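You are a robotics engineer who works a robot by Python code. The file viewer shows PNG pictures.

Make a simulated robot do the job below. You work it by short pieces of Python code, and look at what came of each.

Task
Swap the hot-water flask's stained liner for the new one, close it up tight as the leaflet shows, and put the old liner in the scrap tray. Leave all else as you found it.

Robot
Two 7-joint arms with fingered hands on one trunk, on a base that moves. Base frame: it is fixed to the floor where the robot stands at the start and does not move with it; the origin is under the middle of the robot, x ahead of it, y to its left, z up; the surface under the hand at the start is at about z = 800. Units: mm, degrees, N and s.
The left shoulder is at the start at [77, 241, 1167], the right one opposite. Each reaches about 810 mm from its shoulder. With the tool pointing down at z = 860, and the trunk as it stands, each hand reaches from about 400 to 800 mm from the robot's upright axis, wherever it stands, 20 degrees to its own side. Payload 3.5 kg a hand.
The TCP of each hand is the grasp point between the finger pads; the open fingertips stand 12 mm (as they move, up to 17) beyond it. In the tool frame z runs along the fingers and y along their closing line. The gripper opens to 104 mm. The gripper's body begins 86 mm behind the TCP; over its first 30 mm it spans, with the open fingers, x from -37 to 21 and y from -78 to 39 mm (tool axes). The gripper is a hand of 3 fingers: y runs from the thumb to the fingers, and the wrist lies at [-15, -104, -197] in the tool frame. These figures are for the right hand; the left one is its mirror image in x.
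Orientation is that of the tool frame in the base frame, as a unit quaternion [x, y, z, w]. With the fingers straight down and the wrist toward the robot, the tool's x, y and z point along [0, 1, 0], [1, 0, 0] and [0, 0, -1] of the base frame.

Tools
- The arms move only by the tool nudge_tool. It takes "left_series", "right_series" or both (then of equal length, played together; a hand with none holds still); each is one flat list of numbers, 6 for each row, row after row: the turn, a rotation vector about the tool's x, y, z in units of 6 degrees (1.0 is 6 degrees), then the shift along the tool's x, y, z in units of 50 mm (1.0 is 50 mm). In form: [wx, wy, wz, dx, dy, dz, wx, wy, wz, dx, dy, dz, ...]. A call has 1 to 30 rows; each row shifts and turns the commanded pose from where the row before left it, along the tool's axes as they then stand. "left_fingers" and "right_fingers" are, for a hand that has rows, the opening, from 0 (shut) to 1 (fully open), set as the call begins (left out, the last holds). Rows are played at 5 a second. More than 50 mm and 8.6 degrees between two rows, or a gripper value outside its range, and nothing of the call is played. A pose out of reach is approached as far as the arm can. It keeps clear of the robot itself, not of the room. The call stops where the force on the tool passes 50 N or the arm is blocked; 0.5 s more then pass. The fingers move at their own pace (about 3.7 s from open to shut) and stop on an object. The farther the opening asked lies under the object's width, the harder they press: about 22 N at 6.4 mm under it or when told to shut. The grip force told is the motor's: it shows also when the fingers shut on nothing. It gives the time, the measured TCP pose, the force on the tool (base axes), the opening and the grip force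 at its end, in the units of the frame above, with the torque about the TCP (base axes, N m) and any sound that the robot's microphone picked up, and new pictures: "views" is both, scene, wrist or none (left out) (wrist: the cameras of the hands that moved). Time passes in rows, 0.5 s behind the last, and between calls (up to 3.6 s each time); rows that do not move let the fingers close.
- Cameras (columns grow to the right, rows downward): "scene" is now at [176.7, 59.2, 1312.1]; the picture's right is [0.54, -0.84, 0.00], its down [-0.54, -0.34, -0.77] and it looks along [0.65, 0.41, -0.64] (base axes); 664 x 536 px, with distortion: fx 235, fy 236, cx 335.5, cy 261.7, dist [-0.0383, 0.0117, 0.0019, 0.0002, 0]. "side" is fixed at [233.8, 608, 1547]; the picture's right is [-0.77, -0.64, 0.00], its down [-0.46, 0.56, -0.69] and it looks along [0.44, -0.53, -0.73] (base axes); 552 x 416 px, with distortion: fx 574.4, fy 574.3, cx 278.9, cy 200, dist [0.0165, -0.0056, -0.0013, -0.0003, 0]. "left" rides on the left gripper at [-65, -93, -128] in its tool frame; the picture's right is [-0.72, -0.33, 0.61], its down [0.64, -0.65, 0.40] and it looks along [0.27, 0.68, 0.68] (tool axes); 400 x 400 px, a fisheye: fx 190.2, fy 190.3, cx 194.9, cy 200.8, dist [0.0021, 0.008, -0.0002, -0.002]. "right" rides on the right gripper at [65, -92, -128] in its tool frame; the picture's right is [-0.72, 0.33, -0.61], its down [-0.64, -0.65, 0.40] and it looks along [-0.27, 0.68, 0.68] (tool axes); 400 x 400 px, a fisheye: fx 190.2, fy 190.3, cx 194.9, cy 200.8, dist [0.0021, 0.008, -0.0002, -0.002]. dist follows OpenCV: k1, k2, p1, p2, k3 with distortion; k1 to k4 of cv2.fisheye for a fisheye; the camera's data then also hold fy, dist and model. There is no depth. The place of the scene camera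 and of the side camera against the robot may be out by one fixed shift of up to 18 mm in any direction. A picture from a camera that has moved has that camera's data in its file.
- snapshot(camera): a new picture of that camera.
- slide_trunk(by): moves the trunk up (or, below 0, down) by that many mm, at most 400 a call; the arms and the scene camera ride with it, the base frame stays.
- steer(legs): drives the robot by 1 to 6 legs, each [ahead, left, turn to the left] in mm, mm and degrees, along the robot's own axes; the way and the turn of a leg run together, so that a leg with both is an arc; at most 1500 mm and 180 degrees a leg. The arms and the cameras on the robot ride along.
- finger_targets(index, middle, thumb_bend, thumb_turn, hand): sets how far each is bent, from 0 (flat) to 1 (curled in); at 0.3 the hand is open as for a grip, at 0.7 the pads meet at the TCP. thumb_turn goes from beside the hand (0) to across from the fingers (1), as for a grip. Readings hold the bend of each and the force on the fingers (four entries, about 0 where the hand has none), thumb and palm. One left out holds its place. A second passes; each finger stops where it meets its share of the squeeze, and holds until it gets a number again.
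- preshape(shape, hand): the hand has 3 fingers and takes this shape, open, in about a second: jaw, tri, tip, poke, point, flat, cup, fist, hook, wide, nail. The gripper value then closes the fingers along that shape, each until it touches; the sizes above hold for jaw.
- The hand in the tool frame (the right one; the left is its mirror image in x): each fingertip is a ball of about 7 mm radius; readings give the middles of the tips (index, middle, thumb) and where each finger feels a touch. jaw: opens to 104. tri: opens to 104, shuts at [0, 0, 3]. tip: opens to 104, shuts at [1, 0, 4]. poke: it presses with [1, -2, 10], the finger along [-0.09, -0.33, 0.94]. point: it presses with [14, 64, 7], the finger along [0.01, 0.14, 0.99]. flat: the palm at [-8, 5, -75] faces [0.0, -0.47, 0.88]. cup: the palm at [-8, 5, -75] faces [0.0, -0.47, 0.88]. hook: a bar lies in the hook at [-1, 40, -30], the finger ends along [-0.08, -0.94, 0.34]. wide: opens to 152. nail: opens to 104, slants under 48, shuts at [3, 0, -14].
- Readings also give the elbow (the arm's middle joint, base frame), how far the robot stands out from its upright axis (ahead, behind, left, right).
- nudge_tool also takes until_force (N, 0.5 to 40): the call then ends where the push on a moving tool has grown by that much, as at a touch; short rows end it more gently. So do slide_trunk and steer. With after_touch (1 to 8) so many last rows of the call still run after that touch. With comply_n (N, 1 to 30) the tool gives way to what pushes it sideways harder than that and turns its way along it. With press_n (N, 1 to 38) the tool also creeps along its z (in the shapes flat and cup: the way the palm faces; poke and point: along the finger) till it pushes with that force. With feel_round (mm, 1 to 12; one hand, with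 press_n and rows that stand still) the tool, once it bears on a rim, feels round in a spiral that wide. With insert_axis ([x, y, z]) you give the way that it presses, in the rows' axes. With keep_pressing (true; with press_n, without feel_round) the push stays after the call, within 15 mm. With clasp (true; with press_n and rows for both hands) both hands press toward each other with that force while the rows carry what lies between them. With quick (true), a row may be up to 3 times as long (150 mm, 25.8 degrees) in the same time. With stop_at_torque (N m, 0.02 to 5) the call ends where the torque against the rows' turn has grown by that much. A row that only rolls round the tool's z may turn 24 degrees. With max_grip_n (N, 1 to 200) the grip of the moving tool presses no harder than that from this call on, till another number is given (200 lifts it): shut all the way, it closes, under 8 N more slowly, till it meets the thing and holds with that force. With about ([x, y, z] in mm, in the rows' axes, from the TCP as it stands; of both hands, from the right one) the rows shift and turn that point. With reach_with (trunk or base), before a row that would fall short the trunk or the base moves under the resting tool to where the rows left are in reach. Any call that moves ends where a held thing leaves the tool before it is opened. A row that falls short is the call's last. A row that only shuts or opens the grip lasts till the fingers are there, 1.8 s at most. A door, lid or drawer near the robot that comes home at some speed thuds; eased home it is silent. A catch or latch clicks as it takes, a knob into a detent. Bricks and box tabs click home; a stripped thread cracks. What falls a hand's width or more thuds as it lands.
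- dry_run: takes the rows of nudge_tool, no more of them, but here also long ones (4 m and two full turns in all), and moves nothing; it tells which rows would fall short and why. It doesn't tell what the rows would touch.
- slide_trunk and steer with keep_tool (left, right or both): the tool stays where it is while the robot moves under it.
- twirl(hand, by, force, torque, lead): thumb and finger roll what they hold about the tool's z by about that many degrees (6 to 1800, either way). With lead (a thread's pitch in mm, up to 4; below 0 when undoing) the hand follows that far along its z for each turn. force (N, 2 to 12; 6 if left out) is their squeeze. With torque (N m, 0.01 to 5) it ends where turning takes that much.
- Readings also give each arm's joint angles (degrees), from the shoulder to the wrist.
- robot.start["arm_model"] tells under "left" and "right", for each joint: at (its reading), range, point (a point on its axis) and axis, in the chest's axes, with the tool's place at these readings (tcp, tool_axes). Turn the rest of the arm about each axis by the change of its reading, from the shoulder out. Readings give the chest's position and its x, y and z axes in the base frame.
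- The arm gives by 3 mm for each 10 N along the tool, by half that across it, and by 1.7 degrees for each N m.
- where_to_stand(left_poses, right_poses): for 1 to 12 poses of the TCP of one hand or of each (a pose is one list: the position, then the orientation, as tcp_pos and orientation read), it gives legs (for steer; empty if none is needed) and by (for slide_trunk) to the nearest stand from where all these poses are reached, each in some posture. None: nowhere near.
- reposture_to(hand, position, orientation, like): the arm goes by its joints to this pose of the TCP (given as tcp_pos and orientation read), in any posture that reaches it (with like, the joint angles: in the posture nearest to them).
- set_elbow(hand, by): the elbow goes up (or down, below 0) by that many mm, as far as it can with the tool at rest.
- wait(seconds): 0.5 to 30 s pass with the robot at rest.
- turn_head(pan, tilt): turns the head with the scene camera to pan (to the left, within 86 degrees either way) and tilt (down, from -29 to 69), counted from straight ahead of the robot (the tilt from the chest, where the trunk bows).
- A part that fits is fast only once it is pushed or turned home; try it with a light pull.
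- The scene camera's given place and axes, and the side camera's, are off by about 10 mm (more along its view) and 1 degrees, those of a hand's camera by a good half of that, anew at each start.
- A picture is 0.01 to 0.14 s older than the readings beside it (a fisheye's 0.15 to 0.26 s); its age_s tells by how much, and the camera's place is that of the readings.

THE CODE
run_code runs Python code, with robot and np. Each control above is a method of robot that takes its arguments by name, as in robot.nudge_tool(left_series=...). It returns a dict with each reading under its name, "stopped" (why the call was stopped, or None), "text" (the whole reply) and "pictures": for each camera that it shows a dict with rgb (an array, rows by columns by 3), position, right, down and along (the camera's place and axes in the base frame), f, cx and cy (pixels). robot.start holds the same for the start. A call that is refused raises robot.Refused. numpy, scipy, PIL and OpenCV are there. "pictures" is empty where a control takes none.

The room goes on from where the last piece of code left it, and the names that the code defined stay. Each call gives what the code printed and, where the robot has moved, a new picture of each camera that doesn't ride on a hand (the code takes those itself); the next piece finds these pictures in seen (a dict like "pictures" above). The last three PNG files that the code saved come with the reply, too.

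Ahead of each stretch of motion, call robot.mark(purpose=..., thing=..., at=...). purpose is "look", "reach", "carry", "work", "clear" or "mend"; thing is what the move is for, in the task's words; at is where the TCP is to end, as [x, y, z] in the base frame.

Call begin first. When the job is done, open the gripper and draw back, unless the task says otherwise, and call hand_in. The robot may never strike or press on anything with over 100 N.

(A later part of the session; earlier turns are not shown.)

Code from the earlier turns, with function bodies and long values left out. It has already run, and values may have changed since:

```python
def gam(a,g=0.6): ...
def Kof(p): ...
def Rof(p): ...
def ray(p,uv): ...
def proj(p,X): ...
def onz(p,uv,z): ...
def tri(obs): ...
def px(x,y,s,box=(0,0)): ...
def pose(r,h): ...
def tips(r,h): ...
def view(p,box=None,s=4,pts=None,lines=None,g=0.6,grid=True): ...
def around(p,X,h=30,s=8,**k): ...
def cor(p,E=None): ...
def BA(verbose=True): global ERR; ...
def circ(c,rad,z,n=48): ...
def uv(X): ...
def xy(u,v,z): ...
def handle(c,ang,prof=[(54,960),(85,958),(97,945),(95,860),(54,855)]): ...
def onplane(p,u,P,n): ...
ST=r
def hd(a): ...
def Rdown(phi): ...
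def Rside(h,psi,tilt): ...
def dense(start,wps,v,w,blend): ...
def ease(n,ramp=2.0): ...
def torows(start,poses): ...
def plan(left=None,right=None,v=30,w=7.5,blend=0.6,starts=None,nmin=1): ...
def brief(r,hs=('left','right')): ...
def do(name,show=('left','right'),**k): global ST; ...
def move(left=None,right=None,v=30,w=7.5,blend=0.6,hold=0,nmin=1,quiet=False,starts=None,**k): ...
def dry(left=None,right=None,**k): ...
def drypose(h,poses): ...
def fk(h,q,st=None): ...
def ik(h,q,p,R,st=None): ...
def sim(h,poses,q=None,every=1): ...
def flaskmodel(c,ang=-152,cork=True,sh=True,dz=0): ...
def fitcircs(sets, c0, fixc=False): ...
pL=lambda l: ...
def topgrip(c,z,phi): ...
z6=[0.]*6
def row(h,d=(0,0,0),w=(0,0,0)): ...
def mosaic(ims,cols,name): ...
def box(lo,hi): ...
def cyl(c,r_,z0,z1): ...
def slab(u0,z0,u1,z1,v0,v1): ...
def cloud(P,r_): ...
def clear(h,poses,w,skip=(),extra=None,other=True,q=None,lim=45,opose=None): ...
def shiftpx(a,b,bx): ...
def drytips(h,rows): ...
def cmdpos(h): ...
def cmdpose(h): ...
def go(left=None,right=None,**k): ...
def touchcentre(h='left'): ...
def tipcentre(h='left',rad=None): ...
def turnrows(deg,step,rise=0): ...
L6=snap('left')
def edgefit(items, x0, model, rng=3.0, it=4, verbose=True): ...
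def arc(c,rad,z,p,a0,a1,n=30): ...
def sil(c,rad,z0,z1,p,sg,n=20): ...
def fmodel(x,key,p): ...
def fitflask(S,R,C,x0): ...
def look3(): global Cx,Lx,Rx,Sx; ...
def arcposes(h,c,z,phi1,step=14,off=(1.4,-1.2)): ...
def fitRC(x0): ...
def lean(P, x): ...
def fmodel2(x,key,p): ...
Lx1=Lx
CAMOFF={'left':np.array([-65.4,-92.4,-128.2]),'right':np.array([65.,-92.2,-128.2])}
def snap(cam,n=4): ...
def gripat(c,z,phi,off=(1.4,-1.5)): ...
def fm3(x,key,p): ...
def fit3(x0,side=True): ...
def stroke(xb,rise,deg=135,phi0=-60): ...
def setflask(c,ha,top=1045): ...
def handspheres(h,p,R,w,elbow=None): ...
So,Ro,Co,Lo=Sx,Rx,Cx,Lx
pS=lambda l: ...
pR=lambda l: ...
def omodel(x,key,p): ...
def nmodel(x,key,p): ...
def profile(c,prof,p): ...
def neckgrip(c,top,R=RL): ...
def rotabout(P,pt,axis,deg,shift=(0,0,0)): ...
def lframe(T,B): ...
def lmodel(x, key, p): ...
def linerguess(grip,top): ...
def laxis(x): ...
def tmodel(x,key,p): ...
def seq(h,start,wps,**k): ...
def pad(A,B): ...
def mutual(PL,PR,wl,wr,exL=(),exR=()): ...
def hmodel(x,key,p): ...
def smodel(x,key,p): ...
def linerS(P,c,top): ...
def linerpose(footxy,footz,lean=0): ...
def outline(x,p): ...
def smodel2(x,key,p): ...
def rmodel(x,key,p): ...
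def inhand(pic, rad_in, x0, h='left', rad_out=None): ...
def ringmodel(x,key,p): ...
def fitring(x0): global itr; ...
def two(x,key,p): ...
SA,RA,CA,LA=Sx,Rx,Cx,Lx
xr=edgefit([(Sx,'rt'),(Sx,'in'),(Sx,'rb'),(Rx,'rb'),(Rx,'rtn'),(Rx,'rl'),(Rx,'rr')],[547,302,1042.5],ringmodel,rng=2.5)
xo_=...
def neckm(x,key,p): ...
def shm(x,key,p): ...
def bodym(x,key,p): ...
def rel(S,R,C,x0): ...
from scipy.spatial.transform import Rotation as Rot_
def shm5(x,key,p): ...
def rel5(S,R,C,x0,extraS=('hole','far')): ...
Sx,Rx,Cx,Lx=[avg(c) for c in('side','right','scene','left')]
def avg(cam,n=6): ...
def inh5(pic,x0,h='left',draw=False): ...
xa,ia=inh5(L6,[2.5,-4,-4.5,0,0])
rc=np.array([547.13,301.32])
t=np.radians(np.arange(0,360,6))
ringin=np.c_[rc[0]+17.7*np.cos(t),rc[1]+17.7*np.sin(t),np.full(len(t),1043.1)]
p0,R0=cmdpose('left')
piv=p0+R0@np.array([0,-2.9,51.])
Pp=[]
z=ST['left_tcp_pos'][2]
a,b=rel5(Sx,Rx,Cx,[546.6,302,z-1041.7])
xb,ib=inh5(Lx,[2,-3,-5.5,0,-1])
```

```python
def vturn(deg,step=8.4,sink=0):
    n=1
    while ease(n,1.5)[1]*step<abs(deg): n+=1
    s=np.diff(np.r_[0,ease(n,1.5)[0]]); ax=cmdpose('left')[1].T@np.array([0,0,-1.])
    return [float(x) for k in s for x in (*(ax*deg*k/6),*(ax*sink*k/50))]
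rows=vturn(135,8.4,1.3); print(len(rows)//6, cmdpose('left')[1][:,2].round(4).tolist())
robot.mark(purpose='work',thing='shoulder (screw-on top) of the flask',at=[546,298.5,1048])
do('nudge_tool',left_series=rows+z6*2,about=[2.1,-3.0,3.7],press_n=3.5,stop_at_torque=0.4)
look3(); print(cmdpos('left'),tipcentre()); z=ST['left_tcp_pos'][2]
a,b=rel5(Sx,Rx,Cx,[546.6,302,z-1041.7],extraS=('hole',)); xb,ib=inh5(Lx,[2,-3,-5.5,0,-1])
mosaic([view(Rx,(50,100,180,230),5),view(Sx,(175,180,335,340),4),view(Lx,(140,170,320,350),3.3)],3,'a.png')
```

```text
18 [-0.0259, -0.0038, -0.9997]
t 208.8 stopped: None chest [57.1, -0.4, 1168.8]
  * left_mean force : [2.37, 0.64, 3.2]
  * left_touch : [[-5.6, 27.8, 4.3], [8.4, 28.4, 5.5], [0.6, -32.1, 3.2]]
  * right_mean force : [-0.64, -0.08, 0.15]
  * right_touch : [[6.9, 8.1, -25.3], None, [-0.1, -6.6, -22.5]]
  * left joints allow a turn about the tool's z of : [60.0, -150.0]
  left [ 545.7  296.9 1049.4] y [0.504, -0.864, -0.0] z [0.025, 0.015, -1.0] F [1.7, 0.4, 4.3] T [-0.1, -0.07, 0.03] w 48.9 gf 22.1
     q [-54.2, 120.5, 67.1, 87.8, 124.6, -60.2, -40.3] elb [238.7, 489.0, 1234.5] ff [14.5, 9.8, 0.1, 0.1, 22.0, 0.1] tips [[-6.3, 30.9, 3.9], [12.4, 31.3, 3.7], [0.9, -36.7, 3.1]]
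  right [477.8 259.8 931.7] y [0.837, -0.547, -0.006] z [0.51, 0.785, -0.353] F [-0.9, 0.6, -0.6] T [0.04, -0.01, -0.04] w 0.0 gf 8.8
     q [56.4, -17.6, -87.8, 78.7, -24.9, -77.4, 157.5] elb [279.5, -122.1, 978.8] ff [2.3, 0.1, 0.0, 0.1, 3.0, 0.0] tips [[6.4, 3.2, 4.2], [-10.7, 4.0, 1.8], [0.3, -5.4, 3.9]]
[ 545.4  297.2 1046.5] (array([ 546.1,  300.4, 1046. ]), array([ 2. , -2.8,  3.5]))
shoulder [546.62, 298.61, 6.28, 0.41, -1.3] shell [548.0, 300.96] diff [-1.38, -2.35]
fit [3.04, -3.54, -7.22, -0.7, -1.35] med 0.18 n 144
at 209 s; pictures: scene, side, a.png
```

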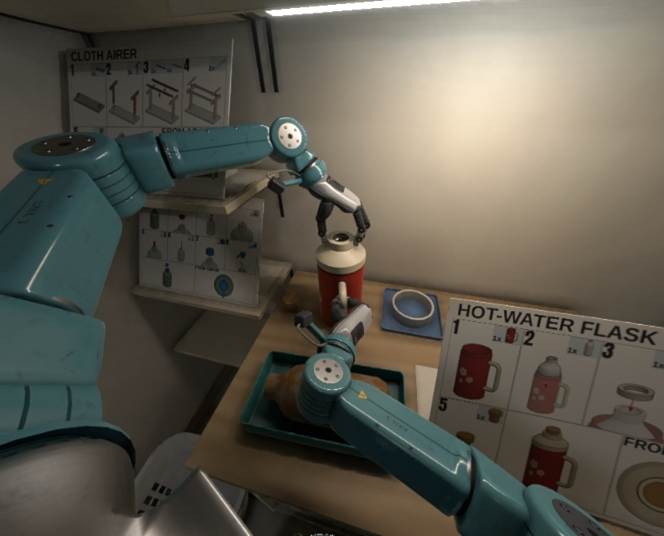

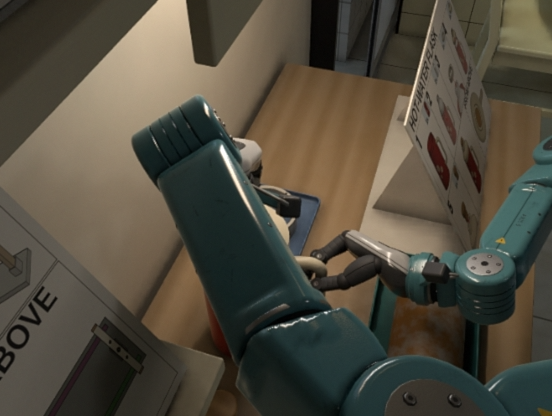

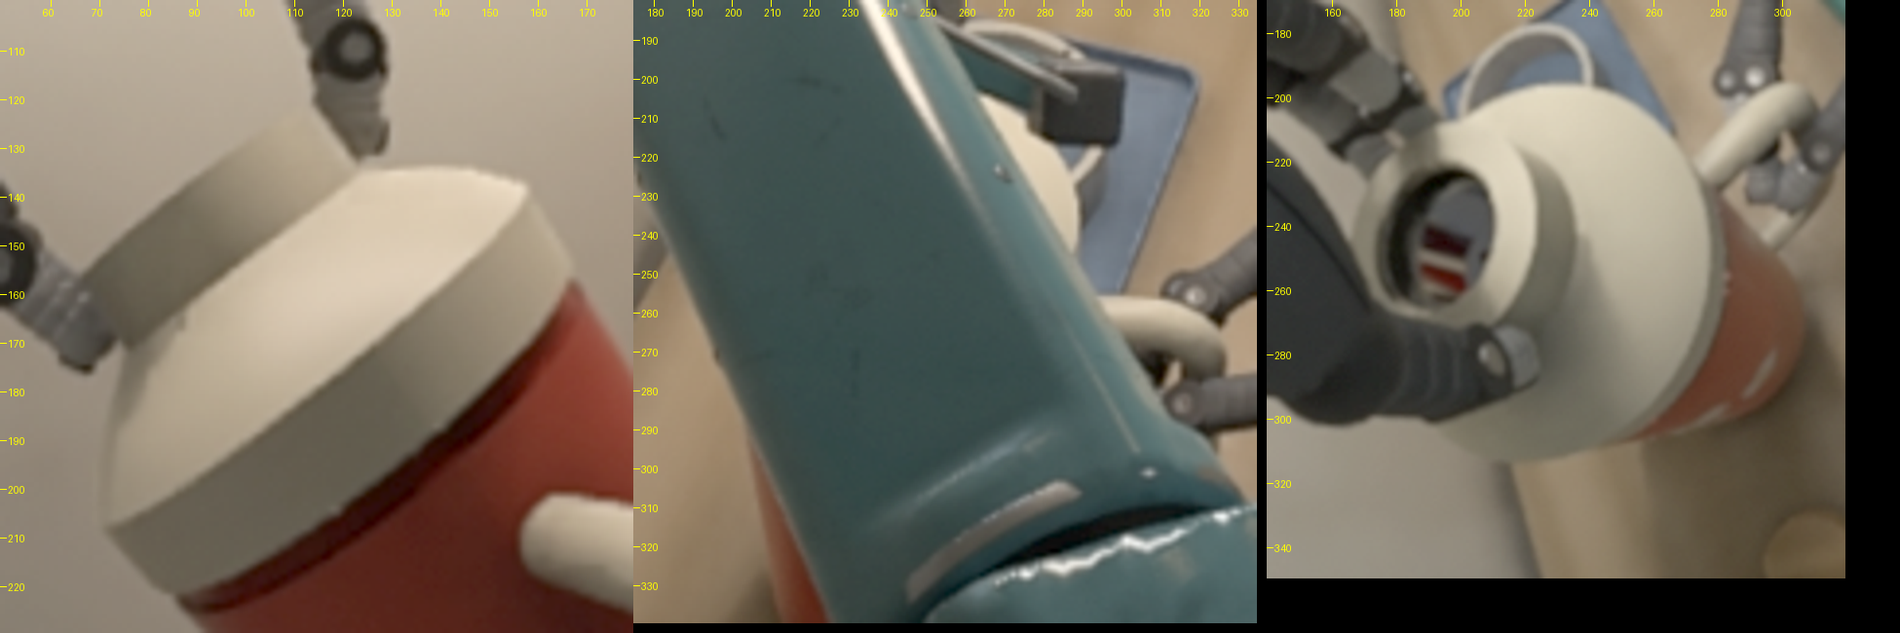

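```python
def swingback(c,z,phi1=75,off=(1.6,-2.8),step=15,fingers=0.72):
    p0,R0_=cmdpose('left'); pm=pose(ST,'left')[0]; phi0=np.degrees(np.arctan2(R0_[1,1],R0_[0,1])); o=np.array([*off,0.])
    p1=np.array([p0[0],p0[1],pm[2]]); P=[((p0+p1)/2,R0_),(p1,R0_),(p1,Rdown(phi0))]
    n=1
    while ease(n,1.5)[1]*step<abs(phi1-phi0): n+=1
    c0=p1+Rdown(phi0)@o; c1=np.array([c[0],c[1],z])
    for s in ease(n,1.5)[0]:
        R=Rdown(phi0+(phi1-phi0)*s); P.append((c0+(c1-c0)*s-R@o,R))
    do('nudge_tool',left_series=torows((p0,R0_),P),left_fingers=fingers)
def meas(x0):
    global a,b,xb
    look3(); a,b=rel5(Sx,Rx,Cx,x0,extraS=('hole',)); xb,_=inh5(Lx,[2,-3,-5,0,0]); print('cmd',cmdpos('left'))
    mosaic([view(Rx,(50,100,250,320),3),view(Sx,(175,180,345,380),3.3),view(Lx,(140,170,320,350),3.6)],3,'a.png')
swingback((547,300.3),1043+6.3)
meas([547,300,6.3])
```

```text
t 212.1 stopped: None chest [57.5, 0.3, 1168.9]
  * right_touch : [[6.8, 7.2, -25.7], None, [0.2, -7.0, -23.2]]
  * left joints allow a turn about the tool's z of : [190.0, -10.0]
  left [ 550.7  302.8 1049.4] y [0.26, 0.966, 0.001] z [0.004, -0.001, -1.0] F [0.9, 0.4, 0.2] T [-0.02, 0.01, 0.02] w 74.6 gf 0.0
     q [-46.1, 146.3, 54.4, 93.6, 87.4, -96.2, 124.5] elb [304.8, 386.4, 1301.9] ff [0.0, 0.1, 0.1, 0.1, 0.0, 0.0] tips [[-6.9, 45.1, 3.4], [10.6, 44.9, 4.0], [0.2, -46.0, 2.6]]
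  right [478.1 259.9 931.5] y [0.837, -0.547, -0.006] z [0.51, 0.785, -0.353] F [-0.5, -0.5, 0.0] T [0.0, 0.02, -0.03] w 0.0 gf 9.8
     q [56.4, -17.6, -87.8, 78.5, -24.8, -77.3, 157.6] elb [279.5, -122.1, 978.8] ff [2.3, 0.0, 0.0, 0.0, 2.3, 0.0] tips [[6.4, 3.2, 4.2], [-10.7, 4.0, 1.8], [0.3, -5.4, 3.9]]
shoulder [546.6, 299.12, 5.79, 0.35, -0.93] shell [545.3, 299.35] diff [1.3, -0.23]
fit [4.79, -4.38, -4.2, 0.18, -0.42] med 0.2 n 152
cmd [ 549.1  302.4 1049.3]
at 212 s; pictures: scene, side, a.png
```

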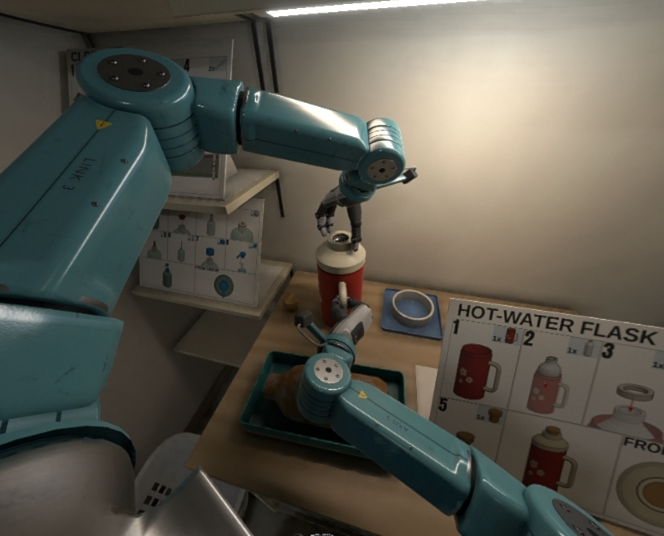

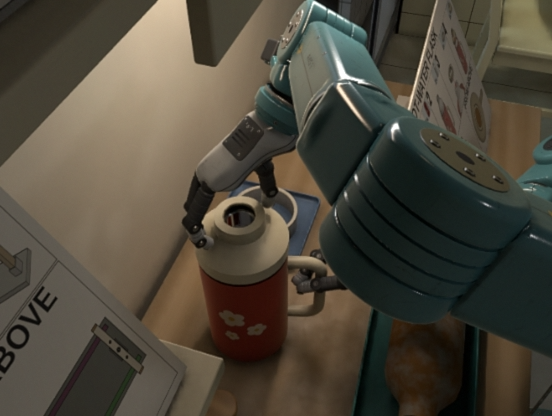

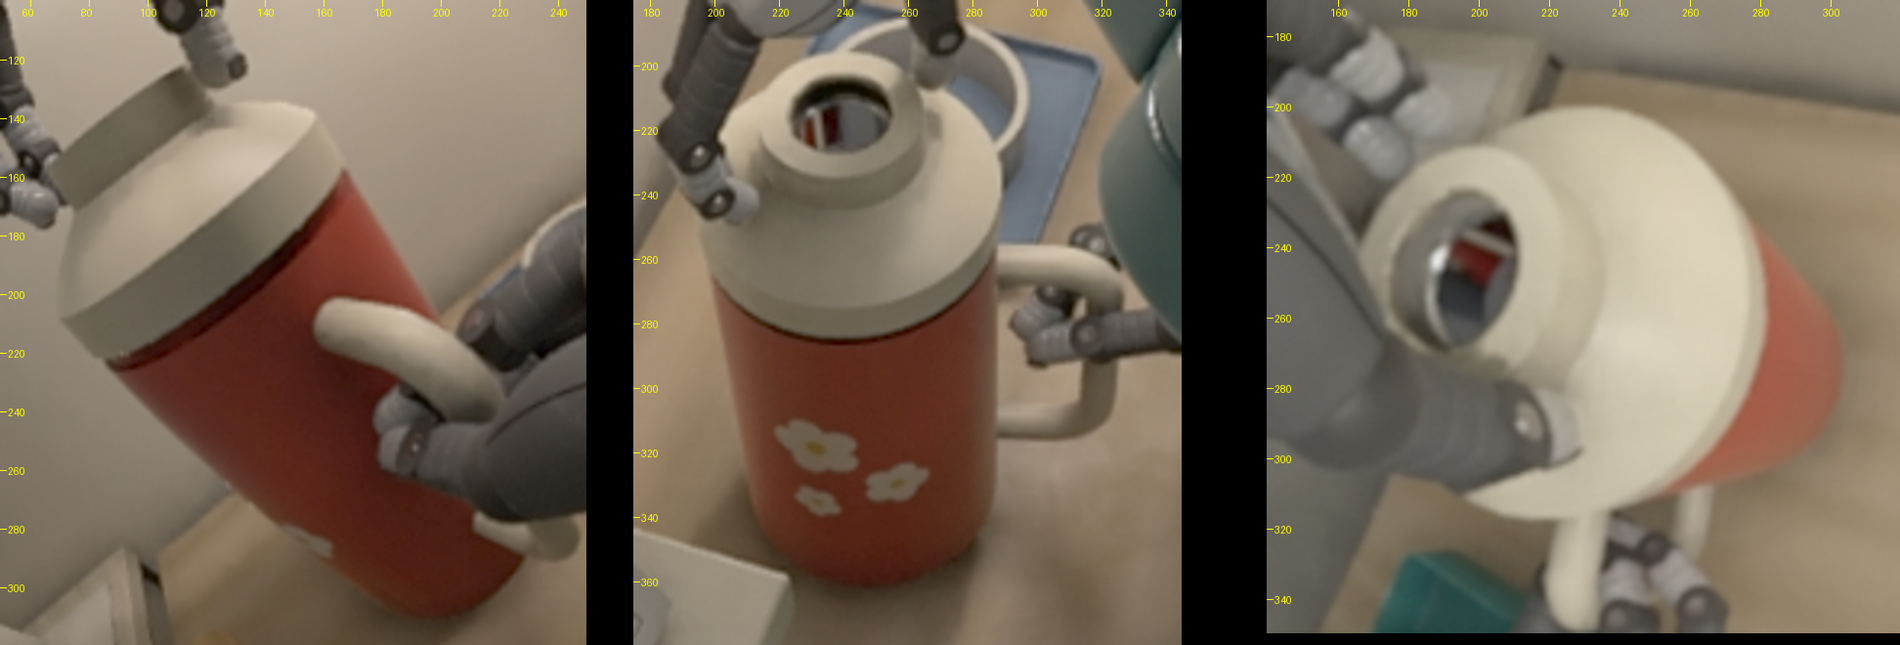

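```python
def regrip(target=(3.2,-2.9),ztop=-5.2):
    d=np.r_[xb[:2]-target,xb[2]-ztop]
    do('nudge_tool',show=('left',),left_series=[0,0,0,*[float(v) for v in d/50]]+z6*4,left_fingers=0)
    print(tipcentre()); return ST['left_grip_width']>44 and np.linalg.norm(ST['left_ft_force'])<6
def screw(deg=135,step=12,drift=(1.7,2.3),tq=0.35,pre=0.4,pitch=3.5):
    p0,R0_=cmdpose('left'); o=np.r_[tipcentre()[1][:2],0]; c0=p0+R0_@o; n=1
    while ease(n,1.5)[1]*step<abs(deg): n+=1
    P=[]
    for s in ease(n,1.5)[0]:
        R=R0_@Rot_.from_rotvec([0,0,np.radians(deg*s)]).as_matrix()
        P.append((c0+np.r_[np.array(drift)*deg/135*s,-pitch*deg/360*s-pre*min(1,4*s)]-R@o,R))
    do('nudge_tool',left_series=torows((p0,R0_),P)+z6*2,stop_at_torque=tq); print(tipcentre())
    return ST['stopped'] is None
if regrip() and screw():
    swingback((546.8,299.5),1043+4.5); meas([546.6,299.3,4.5])
```

```text
t 213.5 stopped: None chest [57.5, 0.3, 1168.9]
  * left_mean force : [0.47, 0.13, -0.06]
  * left_touch : [[-5.6, 26.9, 3.6], [10.0, 26.2, 3.4], [0.2, -31.2, 3.5]]
  * right_mean force : [0.15, 0.22, 0.13]
  * right_touch : [[6.5, 8.4, -27.0], None, [-0.3, -6.8, -23.7]]
  * left joints allow a turn about the tool's z of : [190.0, -10.0]
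  left [ 548.5  300.8 1048.5] y [0.264, 0.965, 0.001] z [0.004, -0.001, -1.0] F [2.0, -0.1, 0.5] T [0.01, -0.01, -0.01] w 53.5 gf 22.6
     q [-46.0, 146.1, 54.3, 94.4, 87.4, -96.1, 124.9] elb [301.5, 389.9, 1304.5] ff [6.9, 3.9, 0.0, 0.1, 10.5, 0.0] tips [[-5.7, 31.0, 3.8], [11.4, 31.2, 4.1], [0.1, -38.5, 3.1]]
(array([ 546.1,  297.6, 1045. ]), array([ 1.5, -3.7,  3.5]))
t 217.1 stopped: None chest [56.5, -1.0, 1168.4]
  * left_mean force : [-2.44, -1.91, 0.15]
  * left_touch : [[-4.6, 27.4, 4.4], [10.0, 27.4, 3.5], [-0.2, -32.7, 3.4]]
  * right_mean force : [1.86, 1.67, 0.35]
  * right_touch : [[6.6, 8.1, -26.0], None, [0.0, -7.2, -23.2]]
  * left joints allow a turn about the tool's z of : [60.0, -150.0]
  left [ 545.7  296.  1046.8] y [0.497, -0.868, 0.005] z [0.005, -0.003, -1.0] F [-2.8, -2.8, 0.4] T [0.01, 0.03, 0.06] w 49.0 gf 22.1
     q [-51.8, 122.0, 62.5, 85.8, 129.4, -59.6, -43.2] elb [241.6, 483.4, 1244.0] ff [14.0, 8.3, 0.0, 0.0, 22.0, 0.0] tips [[-5.7, 31.0, 3.8], [10.6, 31.6, 3.9], [0.0, -36.6, 2.5]]
  right [478.4 260.3 931.6] y [0.838, -0.545, -0.005] z [0.509, 0.785, -0.353] F [3.1, 3.2, 1.0] T [0.0, 0.04, 0.0] w 0.0 gf 9.1
     q [56.5, -17.7, -87.7, 78.6, -24.7, -77.3, 157.4] elb [285.6, -121.8, 980.5] ff [3.3, 0.1, 0.1, 0.0, 2.7, 0.0] tips [[6.4, 3.2, 4.2], [-10.7, 4.0, 1.8], [0.3, -5.4, 3.9]]
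(array([ 545.5,  298.9, 1043.6]), array([ 1.2, -2.7,  3.2]))
t 221.1 stopped: None chest [56.5, -0.8, 1169.4]
  * right_touch : [[6.3, 8.4, -26.2], None, [0.1, -6.6, -23.1]]
  * left joints allow a turn about the tool's z of : [190.0, -10.0]
  left [ 548.7  302.3 1048.9] y [0.254, 0.967, -0.002] z [-0.004, -0.001, -1.0] F [-0.6, -0.4, 0.0] T [0.04, 0.03, 0.03] w 76.8 gf 0.2
     q [-46.3, 146.4, 54.6, 93.4, 87.7, -96.5, 124.7] elb [303.9, 387.2, 1301.0] ff [0.1, 0.0, 0.0, 0.0, 0.0, 0.0] tips [[-5.8, 44.5, 4.1], [11.8, 44.4, 4.5], [0.1, -46.3, 3.2]]
  right [478.4 260.2 931.4] y [0.838, -0.546, -0.006] z [0.509, 0.786, -0.35] F [0.4, -0.2, 0.8] T [0.04, 0.02, -0.03] w 0.0 gf 8.8
     q [56.4, -17.7, -87.8, 78.5, -24.8, -77.3, 157.5] elb [280.8, -119.8, 978.2] ff [2.3, 0.0, 0.0, 0.0, 2.2, 0.0] tips [[6.4, 3.2, 4.2], [-10.7, 4.0, 1.8], [0.3, -5.4, 3.9]]
shoulder [547.43, 298.83, 4.64, 0.47, -1.07] shell [545.89, 299.29] diff [1.54, -0.46]
fit [3.81, -3.52, -3.83, -0.06, -0.82] med 0.2 n 158
cmd [ 549.8  301.4 1048.2]
at 221 s; pictures: scene, side, a.png
```

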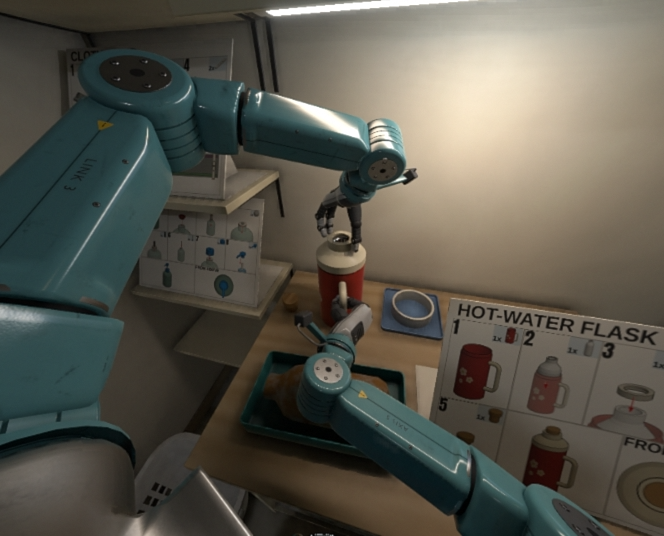

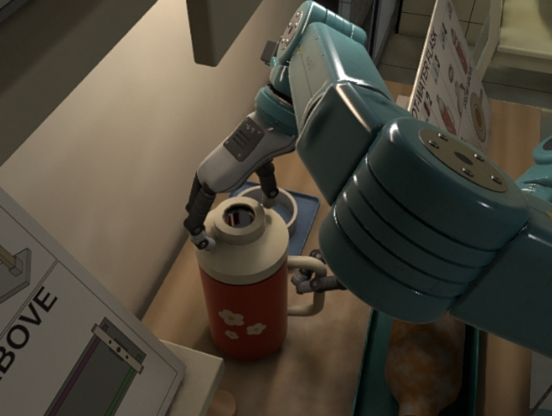

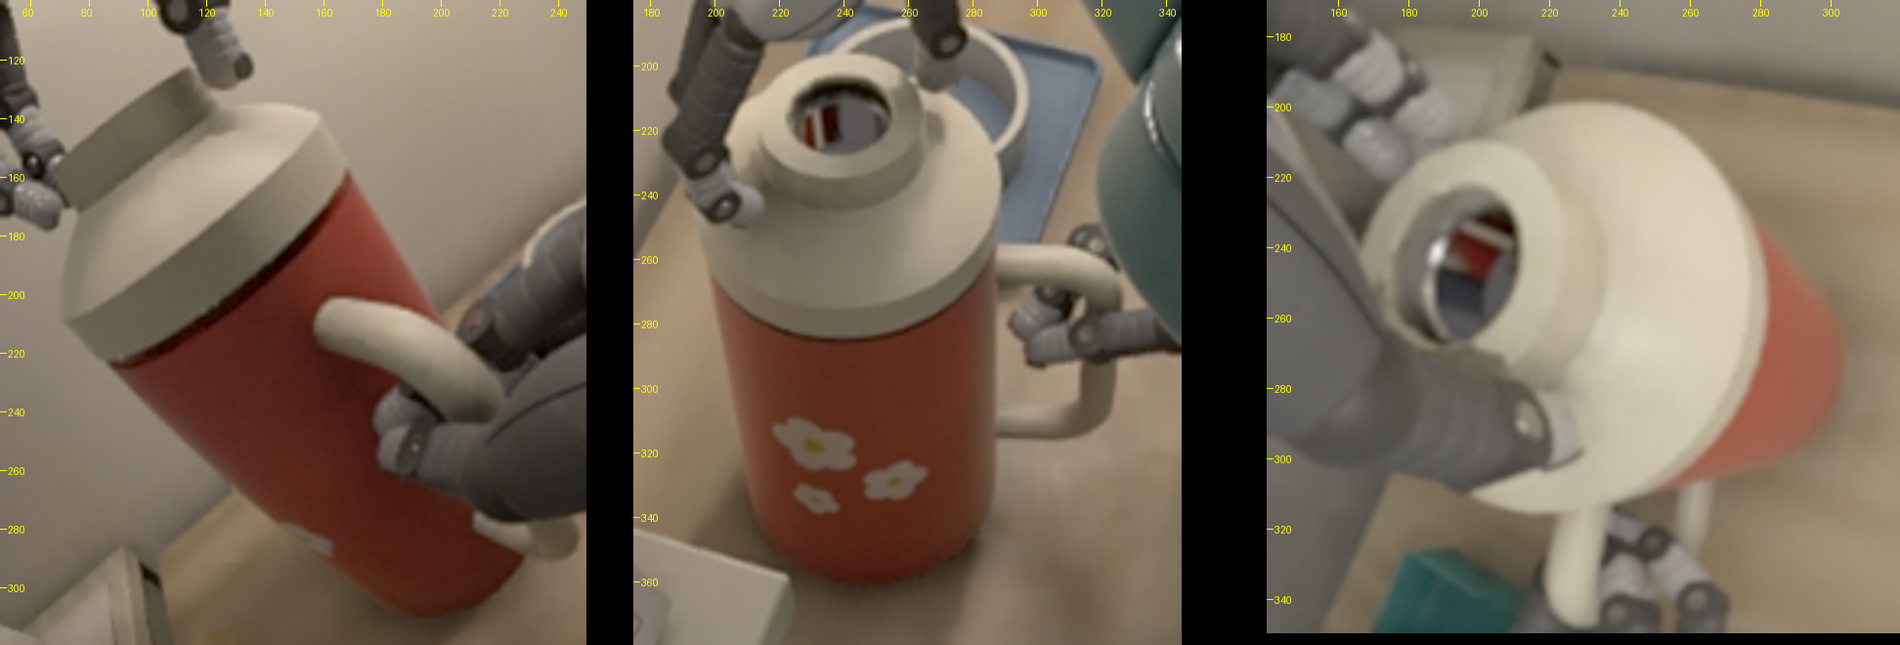

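```python
dz=4.6
for i in range(2):
    if not(regrip() and screw(drift=(1.0,1.3))): break
    dz-=1.25
    swingback((a[0]-0.7,a[1]+0.2),1042.6+dz); meas([a[0],a[1],dz]); dz=a[2]
```

```text
t 222.6 stopped: None chest [56.5, -0.7, 1169.3]
  * left_mean force : [0.22, 0.4, 0.01]
  * left_touch : [[-4.2, 25.0, 3.2], [10.1, 24.5, 4.0], [0.5, -33.7, 3.2]]
  * right_mean force : [0.05, 0.4, 0.24]
  * right_touch : [[6.7, 9.0, -27.0], None, [-0.1, -7.0, -24.3]]
  * left joints allow a turn about the tool's z of : [190.0, -10.0]
  left [ 549.7  301.4 1047.5] y [0.258, 0.966, -0.002] z [-0.002, -0.002, -1.0] F [1.1, 1.8, 0.3] T [-0.03, -0.01, 0.0] w 56.4 gf 16.0
     q [-46.4, 146.4, 54.5, 93.5, 87.6, -96.3, 124.7] elb [303.9, 387.2, 1301.0] ff [1.9, 0.4, 0.0, 0.1, 0.7, 0.1] tips [[-5.6, 30.9, 3.5], [10.8, 31.7, 4.0], [-0.3, -40.7, 3.1]]
(array([ 547.4,  297.1, 1044.1]), array([ 1.2, -4.7,  3.4]))
t 226.1 stopped: None chest [56.4, -0.8, 1169.0]
  * left_mean force : [-0.44, 0.45, 2.56]
  * left_touch : [[-5.7, 24.9, 4.3], [9.4, 26.3, 4.7], [0.8, -33.6, 2.6]]
  * right_mean force : [0.49, 0.35, 0.05]
  * right_touch : [[6.7, 8.0, -27.1], None, [0.6, -6.8, -24.2]]
  * left joints allow a turn about the tool's z of : [60.0, -150.0]
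  left [ 548.2  292.1 1045. ] y [0.499, -0.867, 0.001] z [-0.001, -0.002, -1.0] F [-0.4, 1.6, 2.7] T [0.05, 0.01, 0.05] w 51.0 gf 22.1
     q [-52.6, 122.4, 63.2, 85.8, 128.9, -59.6, -42.3] elb [241.7, 478.3, 1239.6] ff [12.7, 9.6, 0.1, 0.1, 22.7, 0.1] tips [[-5.8, 29.0, 4.2], [11.1, 29.4, 4.7], [-0.8, -39.0, 3.0]]
  right [478.2 260.2 931.5] y [0.838, -0.546, -0.006] z [0.509, 0.786, -0.35] F [0.0, 0.1, 0.1] T [0.04, 0.04, -0.01] w 0.0 gf 9.0
     q [56.5, -17.7, -87.8, 78.6, -24.8, -77.3, 157.5] elb [284.4, -122.5, 975.2] ff [2.1, 0.0, 0.0, 0.0, 2.3, 0.0] tips [[6.4, 3.2, 4.2], [-10.7, 4.0, 1.8], [0.3, -5.4, 3.9]]
(array([ 546.6,  296.8, 1041.3]), array([ 0.9, -4.9,  3.7]))
t 230.1 stopped: None chest [56.6, -0.6, 1169.4]
  * right_touch : [[7.1, 8.0, -27.1], None, [-0.8, -7.2, -24.0]]
  * left joints allow a turn about the tool's z of : [190.0, -10.0]
  left [ 548.4  302.3 1047.3] y [0.254, 0.967, -0.002] z [-0.0, -0.002, -1.0] F [0.0, 0.0, -0.8] T [-0.02, 0.02, 0.01] w 78.0 gf 0.0
     q [-46.0, 146.5, 53.9, 93.6, 87.8, -95.8, 124.8] elb [304.1, 388.3, 1302.8] ff [0.0, 0.0, 0.0, 0.2, 0.1, 0.1] tips [[-5.7, 43.6, 4.5], [11.2, 44.6, 4.5], [1.0, -46.7, 2.8]]
  right [478.4 260.3 931.4] y [0.838, -0.546, -0.006] z [0.509, 0.786, -0.35] F [-0.3, 0.2, 0.2] T [0.0, 0.01, 0.0] w 0.0 gf 8.7
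     q [56.4, -17.7, -87.8, 78.5, -24.8, -77.3, 157.5] elb [281.9, -121.9, 979.3] ff [2.0, 0.1, 0.1, 0.0, 1.9, 0.0] tips [[6.4, 3.2, 4.2], [-10.7, 4.0, 1.8], [0.3, -5.4, 3.9]]
shoulder [548.25, 297.47, 3.24, 0.63, -1.18] shell [546.58, 297.73] diff [1.67, -0.25]
fit [2.76, -5.15, -5.06, -0.09, -0.62] med 0.2 n 156
cmd [ 549.5  301.4 1045.9]
t 231.5 stopped: None chest [56.4, -0.7, 1169.5]
  * left_mean force : [0.16, 0.19, -0.02]
  * left_touch : [[-3.5, 27.2, 4.0], [8.8, 27.1, 4.5], None]
  * right_mean force : [0.06, 0.37, 0.09]
  * right_touch : [[6.7, 7.6, -26.9], None, [-0.4, -6.7, -24.4]]
  * left joints allow a turn about the tool's z of : [190.0, -10.0]
  left [ 548.3  299.7 1044.7] y [0.26, 0.966, 0.001] z [-0.004, 0.003, -1.0] F [0.4, 0.5, -0.1] T [0.02, -0.03, 0.02] w 57.9 gf 3.7
     q [-46.1, 146.9, 53.8, 93.8, 87.9, -95.8, 125.1] elb [306.5, 387.4, 1301.8] ff [0.8, 0.3, 0.0, 0.0, 0.2, 0.1] tips [[-5.9, 33.2, 3.9], [11.0, 33.0, 3.9], [-0.3, -40.1, 3.3]]
(array([ 546.3,  296.6, 1041.1]), array([ 1.1, -3.5,  3.6]))
t 235.6 stopped: None chest [58.2, -0.7, 1170.5]
  * left_mean force : [0.21, -0.45, 0.1]
  * left_touch : [[-5.7, 27.1, 3.9], [8.8, 26.6, 4.6], [-0.1, -33.1, 3.2]]
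  * right_mean force : [-0.22, 0.15, 0.49]
  * right_touch : [[7.2, 7.7, -26.5], None, [0.0, -7.1, -23.9]]
  * left joints allow a turn about the tool's z of : [60.0, -150.0]
  left [ 548.5  294.1 1043.2] y [0.506, -0.863, 0.004] z [0.001, -0.004, -1.0] F [-0.2, -0.9, -0.2] T [-0.08, -0.06, 0.04] w 48.8 gf 22.2
     q [-52.9, 122.2, 63.1, 85.9, 128.7, -59.2, -42.3] elb [242.4, 482.6, 1243.6] ff [14.0, 8.6, 0.1, 0.0, 21.3, 0.0] tips [[-6.3, 30.1, 3.5], [10.5, 30.6, 3.9], [-0.3, -38.4, 3.1]]
  right [478.6 260.1 931.4] y [0.838, -0.546, -0.006] z [0.509, 0.786, -0.35] F [-0.6, 1.1, 1.1] T [-0.01, 0.01, -0.04] w 0.0 gf 8.9
     q [56.4, -17.7, -87.8, 78.4, -24.8, -77.2, 157.6] elb [280.7, -121.1, 980.0] ff [1.6, 0.0, 0.1, 0.0, 2.1, 0.0] tips [[6.4, 3.2, 4.2], [-10.7, 4.0, 1.8], [0.3, -5.4, 3.9]]
(array([ 547.2,  298. , 1039.8]), array([ 0.9, -4. ,  3.4]))
t 239.6 stopped: None chest [58.1, -0.7, 1170.4]
  * right_touch : [[7.0, 8.0, -27.2], None, [0.4, -6.8, -23.8]]
  * left joints allow a turn about the tool's z of : [190.0, -10.0]
  left [ 548.5  300.2 1046.4] y [0.258, 0.966, -0.004] z [-0.004, -0.003, -1.0] F [-0.7, 0.4, 0.5] T [0.0, 0.04, 0.0] w 74.9 gf 0.1
     q [-47.0, 146.5, 54.9, 93.4, 87.2, -96.5, 124.8] elb [307.0, 387.5, 1299.5] ff [0.0, 0.1, 0.0, 0.0, 0.0, 0.0] tips [[-5.5, 44.5, 4.8], [10.9, 44.1, 4.2], [-0.2, -46.1, 3.4]]
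  right [478.4 260.1 931.4] y [0.838, -0.546, -0.006] z [0.509, 0.786, -0.35] F [1.0, 0.1, 0.6] T [-0.02, 0.0, 0.0] w 0.0 gf 9.1
     q [56.4, -17.7, -87.8, 78.4, -24.8, -77.2, 157.6] elb [280.7, -121.1, 980.0] ff [1.7, 0.0, 0.0, 0.0, 1.7, 0.1] tips [[6.4, 3.2, 4.2], [-10.7, 4.0, 1.8], [0.3, -5.4, 3.9]]
shoulder [548.27, 296.34, 1.56, 0.39, -0.9] shell [546.89, 296.78] diff [1.38, -0.43]
fit [3.17, -3.93, -3.47, -0.02, -0.87] med 0.2 n 155
cmd [ 549.8  300.  1045.6]
at 240 s; pictures: scene, side, a.png
```

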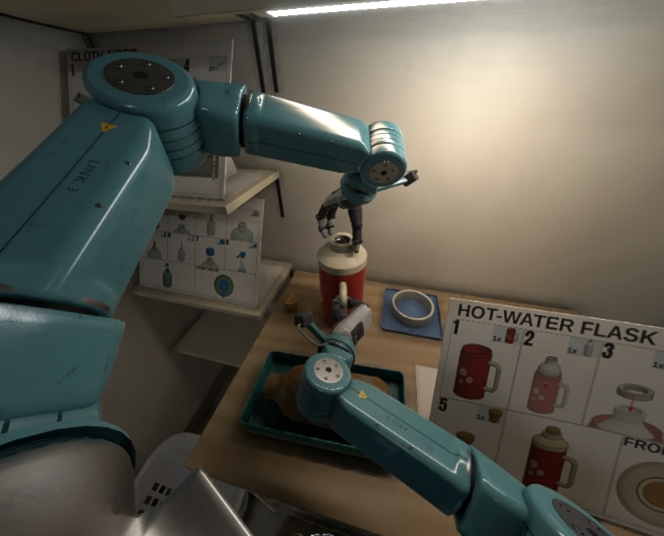

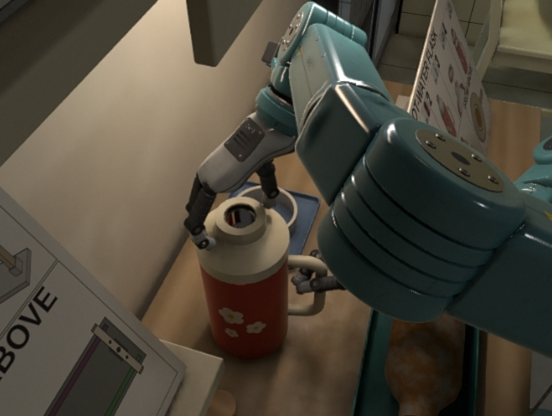

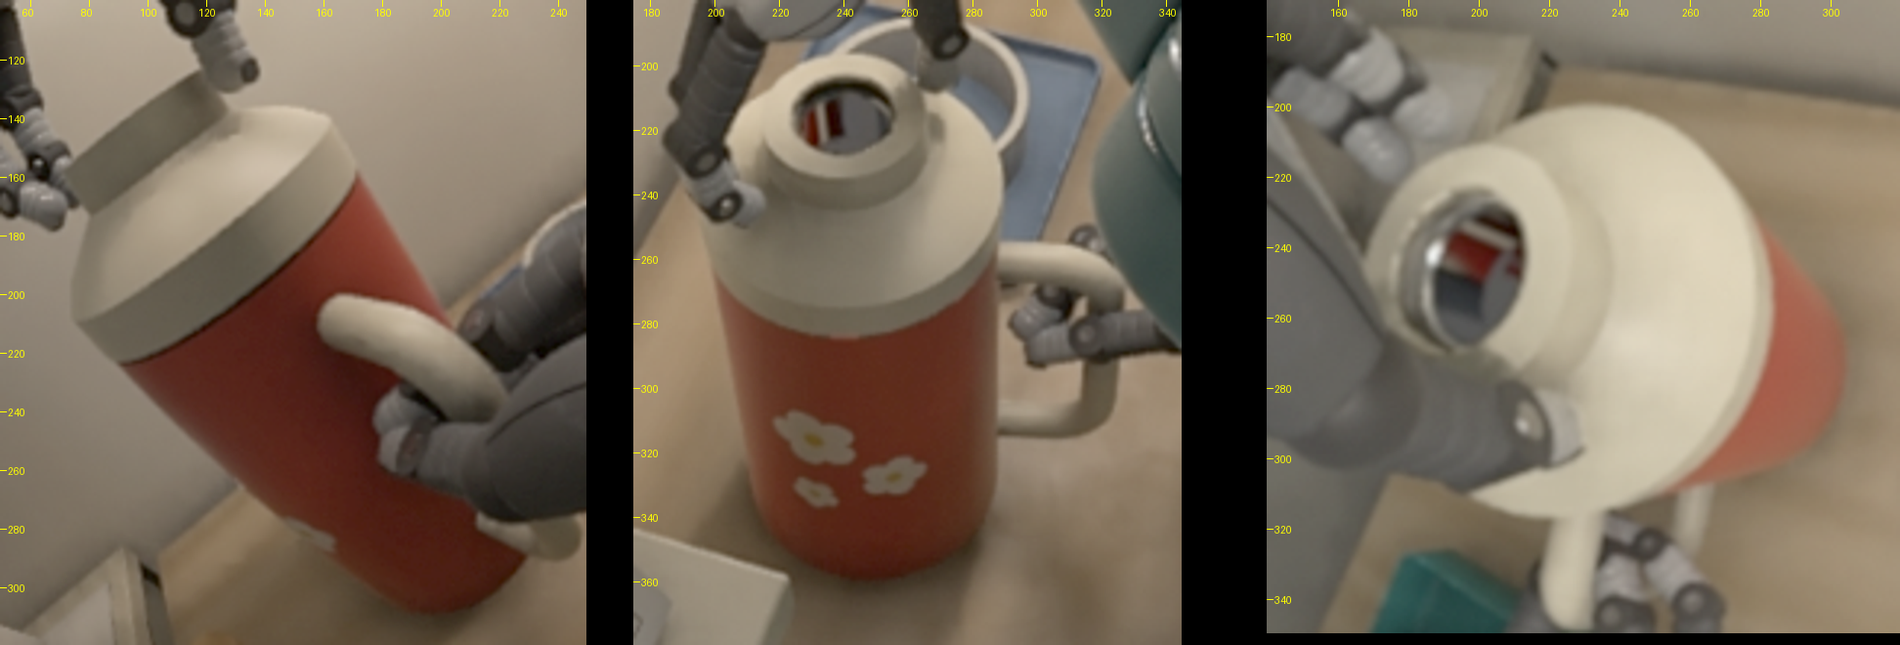

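```python
def regrip(target=(3.2,-2.9),ztop=-5.2,n=6,**k):
    d=np.r_[xb[:2]-target,xb[2]-ztop]
    do('nudge_tool',left_series=[0,0,0,*[float(v) for v in d/50]]+z6*n,left_fingers=0,**k)
    print(tipcentre()); return ST['left_grip_width']>44 and np.linalg.norm(ST['left_ft_force'])<6
if regrip(target=(3.2,-3.4),n=5):
    free=screw(step=10,drift=(1.0,1.8),tq=0.25)
    print(ST['text'][-600:]); p,R=pose(ST,'left'); print('phi',np.degrees(np.arctan2(R[1,1],R[0,1])))
    look3(); mosaic([view(Rx,(50,100,250,320),3),view(Sx,(175,180,345,380),3.3),view(Lx,(140,170,320,350),3.6)],3,'a.png')
```

```text
t 241.3 stopped: None chest [58.0, -0.7, 1170.4]
  * left_mean force : [0.19, -0.17, 0.21]
  * left_touch : [[-5.5, 25.2, 4.2], [10.1, 25.3, 4.5], [0.3, -33.9, 2.6]]
  * right_mean force : [0.19, 0.37, -0.2]
  * right_touch : [[8.0, 7.2, -28.6], None, [-0.6, -6.3, -23.4]]
  * left joints allow a turn about the tool's z of : [190.0, -10.0]
  left [ 549.9  300.7 1044.3] y [0.26, 0.966, -0.004] z [-0.003, -0.004, -1.0] F [0.9, -0.4, 0.1] T [0.01, 0.0, -0.01] w 52.0 gf 22.1
     q [-47.0, 146.5, 54.9, 93.6, 87.1, -96.2, 124.9] elb [307.5, 388.1, 1297.7] ff [12.2, 6.8, 0.1, 0.1, 19.0, 0.0] tips [[-6.0, 30.0, 4.7], [11.8, 30.8, 4.0], [-0.3, -38.9, 3.2]]
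  right [478.3 260.1 931.3] y [0.838, -0.545, -0.002] z [0.51, 0.786, -0.349] F [-0.4, 0.4, -0.2] T [0.03, 0.0, -0.06] w 0.0 gf 8.8
     q [56.4, -17.7, -87.9, 78.4, -24.9, -77.2, 157.6] elb [280.7, -121.1, 980.0] ff [0.3, 0.0, 0.1, 0.0, 1.1, 0.0] tips [[6.5, 2.4, 4.4], [-10.7, 4.0, 1.8], [0.2, -4.3, 2.1]]
(array([ 547.5,  296.9, 1040.5]), array([ 1.3, -4.2,  3.8]))
t 245.2 stopped: None chest [58.0, -0.8, 1170.5]
  * left_mean force : [-1.56, -1.93, 0.1]
  * left_touch : [[-5.3, 24.9, 3.5], [10.0, 24.7, 3.7], [0.4, -33.5, 3.6]]
  * right_mean force : [1.3, 1.63, 0.12]
  * right_touch : [[7.3, 9.1, -26.8], None, [-0.4, -6.0, -23.4]]
  * left joints allow a turn about the tool's z of : [60.0, -150.0]
  left [ 549.8  293.  1044. ] y [0.5, -0.866, 0.001] z [-0.001, -0.002, -1.0] F [-0.4, -1.7, 0.0] T [0.04, 0.03, 0.08] w 49.9 gf 21.7
     q [-53.4, 122.4, 63.6, 85.6, 128.6, -59.3, -42.5] elb [247.2, 483.9, 1240.5] ff [14.0, 9.3, 0.0, 0.0, 21.9, 0.0] tips [[-6.0, 30.0, 4.7], [11.1, 28.4, 3.7], [-0.3, -38.9, 3.2]]
  right [478.5 260.4 931.3] y [0.839, -0.544, -0.005] z [0.508, 0.787, -0.35] F [0.3, 1.0, 0.5] T [0.01, 0.02, -0.01] w 0.0 gf 9.4
     q [56.4, -17.7, -87.8, 78.3, -24.8, -77.1, 157.6] elb [282.2, -119.8, 979.2] ff [1.1, 0.0, 0.0, 0.0, 1.4, 0.0] tips [[6.5, 2.4, 4.4], [-10.7, 4.0, 1.8], [0.2, -4.3, 2.1]]
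(array([ 548.3,  297.8, 1040.3]), array([ 1.1, -4.8,  3.7]))
1.1, 0.0, 0.0, 0.0, 1.4, 0.0]
right_fingertips: [[6.5, 2.4, 4.4], [-10.7, 4.0, 1.8], [0.2, -4.3, 2.1]]
right_touch: [[7.3, 9.1, -26.8], -, [-0.4, -6.0, -23.4]]
right_joint angles: [56.4, -17.7, -87.8, 78.3, -24.8, -77.1, 157.6]
right_elbow: [282.2, -119.8, 979.2]
left joints allow a turn about the tool's z of: [60.0, -150.0]
trunk travel left (down, up): [-263.0, 491.0]
robot x, y, heading: [2.0, 0.6, 0.0]
stands out: [599.0, 240.0, 551.0, 307.0]
chest position: [58.0, -0.8, 1170.5]
chest axes: [[0.9874, 0.0, -0.1582], [0.0, 1.0, 0.0001], [0.1582, -0.0001, 0.9874]]
head pan, tilt: [34.9, 36.0]
phi -59.98207344892273
at 245 s; pictures: scene, side, a.png
```

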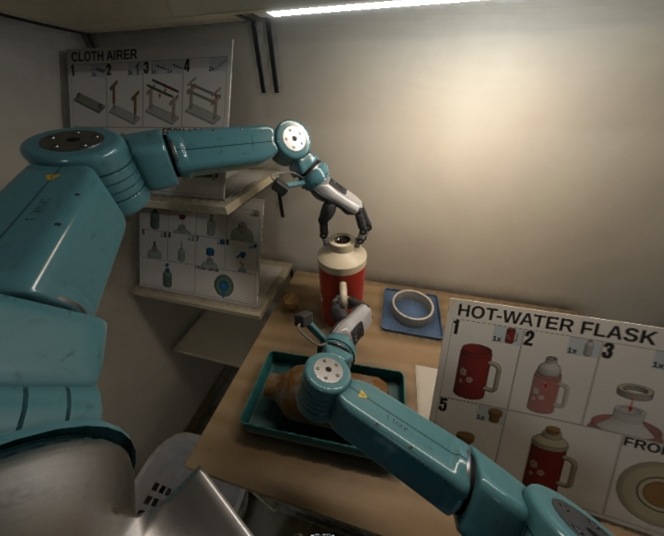

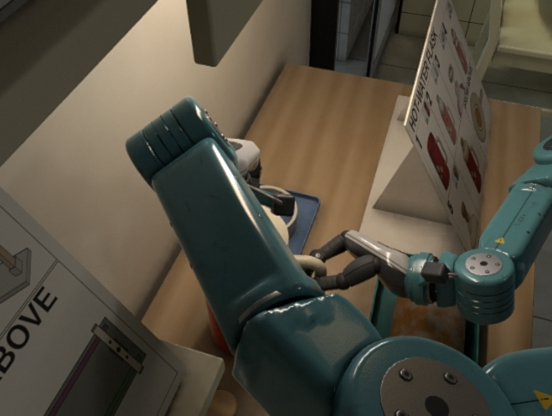

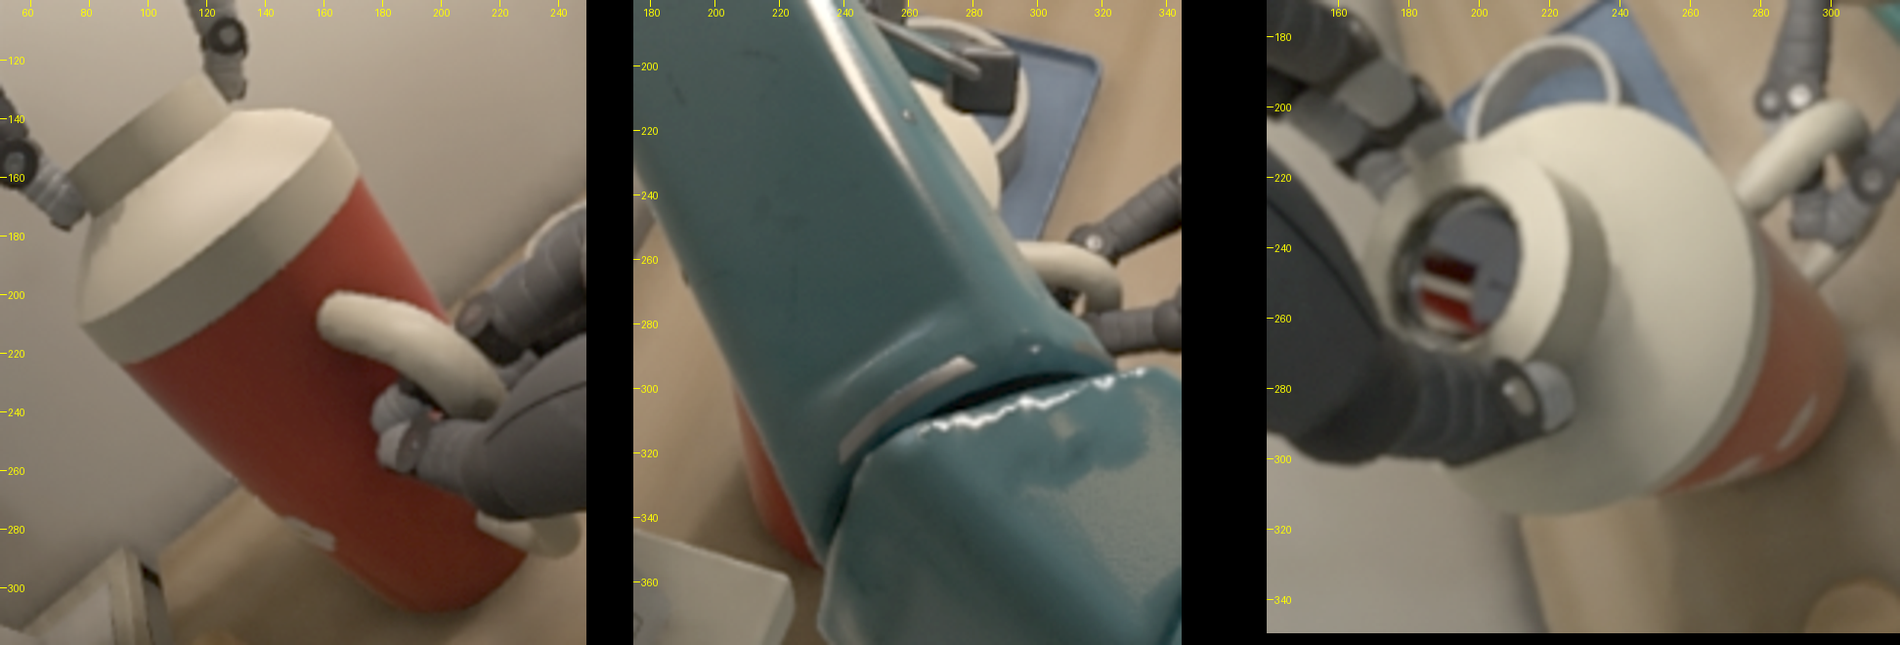

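```python
swingback((547.8,296.6),1043.2); meas([548.3,296.4,0.4])
```

```text
t 248.5 stopped: None chest [57.1, -0.0, 1168.9]
  * right_touch : [[8.3, 8.9, -26.8], None, [0.2, -5.9, -24.6]]
  * left joints allow a turn about the tool's z of : [190.0, -10.0]
  left [ 550.6  298.6 1044.1] y [0.262, 0.965, 0.0] z [0.0, 0.0, -1.0] F [0.2, -0.3, 0.4] T [0.01, -0.01, -0.06] w 77.7 gf 0.0
     q [-46.9, 146.7, 54.6, 93.6, 87.3, -96.0, 125.0] elb [304.9, 385.4, 1297.0] ff [0.0, 0.0, 0.0, 0.0, 0.1, 0.1] tips [[-6.9, 45.0, 4.7], [11.3, 43.5, 4.0], [-0.1, -46.4, 3.9]]
  right [478.5 260.1 931.3] y [0.838, -0.546, -0.006] z [0.509, 0.786, -0.35] F [0.5, -0.5, 0.7] T [0.02, 0.02, 0.02] w 0.0 gf 8.8
     q [56.4, -17.7, -87.8, 78.5, -24.8, -77.3, 157.5] elb [278.3, -119.9, 979.0] ff [1.0, 0.1, 0.0, 0.0, 0.7, 0.0] tips [[6.5, 2.4, 4.4], [-10.7, 4.0, 1.8], [0.2, -4.3, 2.1]]
shoulder [548.62, 296.65, 0.18, 0.39, -0.88] shell [547.4, 296.95] diff [1.22, -0.3]
fit [3.94, -4.0, -4.89, -0.0, -0.4] med 0.19 n 155
cmd [ 550.   299.1 1043.4]
at 248 s; pictures: scene, side, a.png
```

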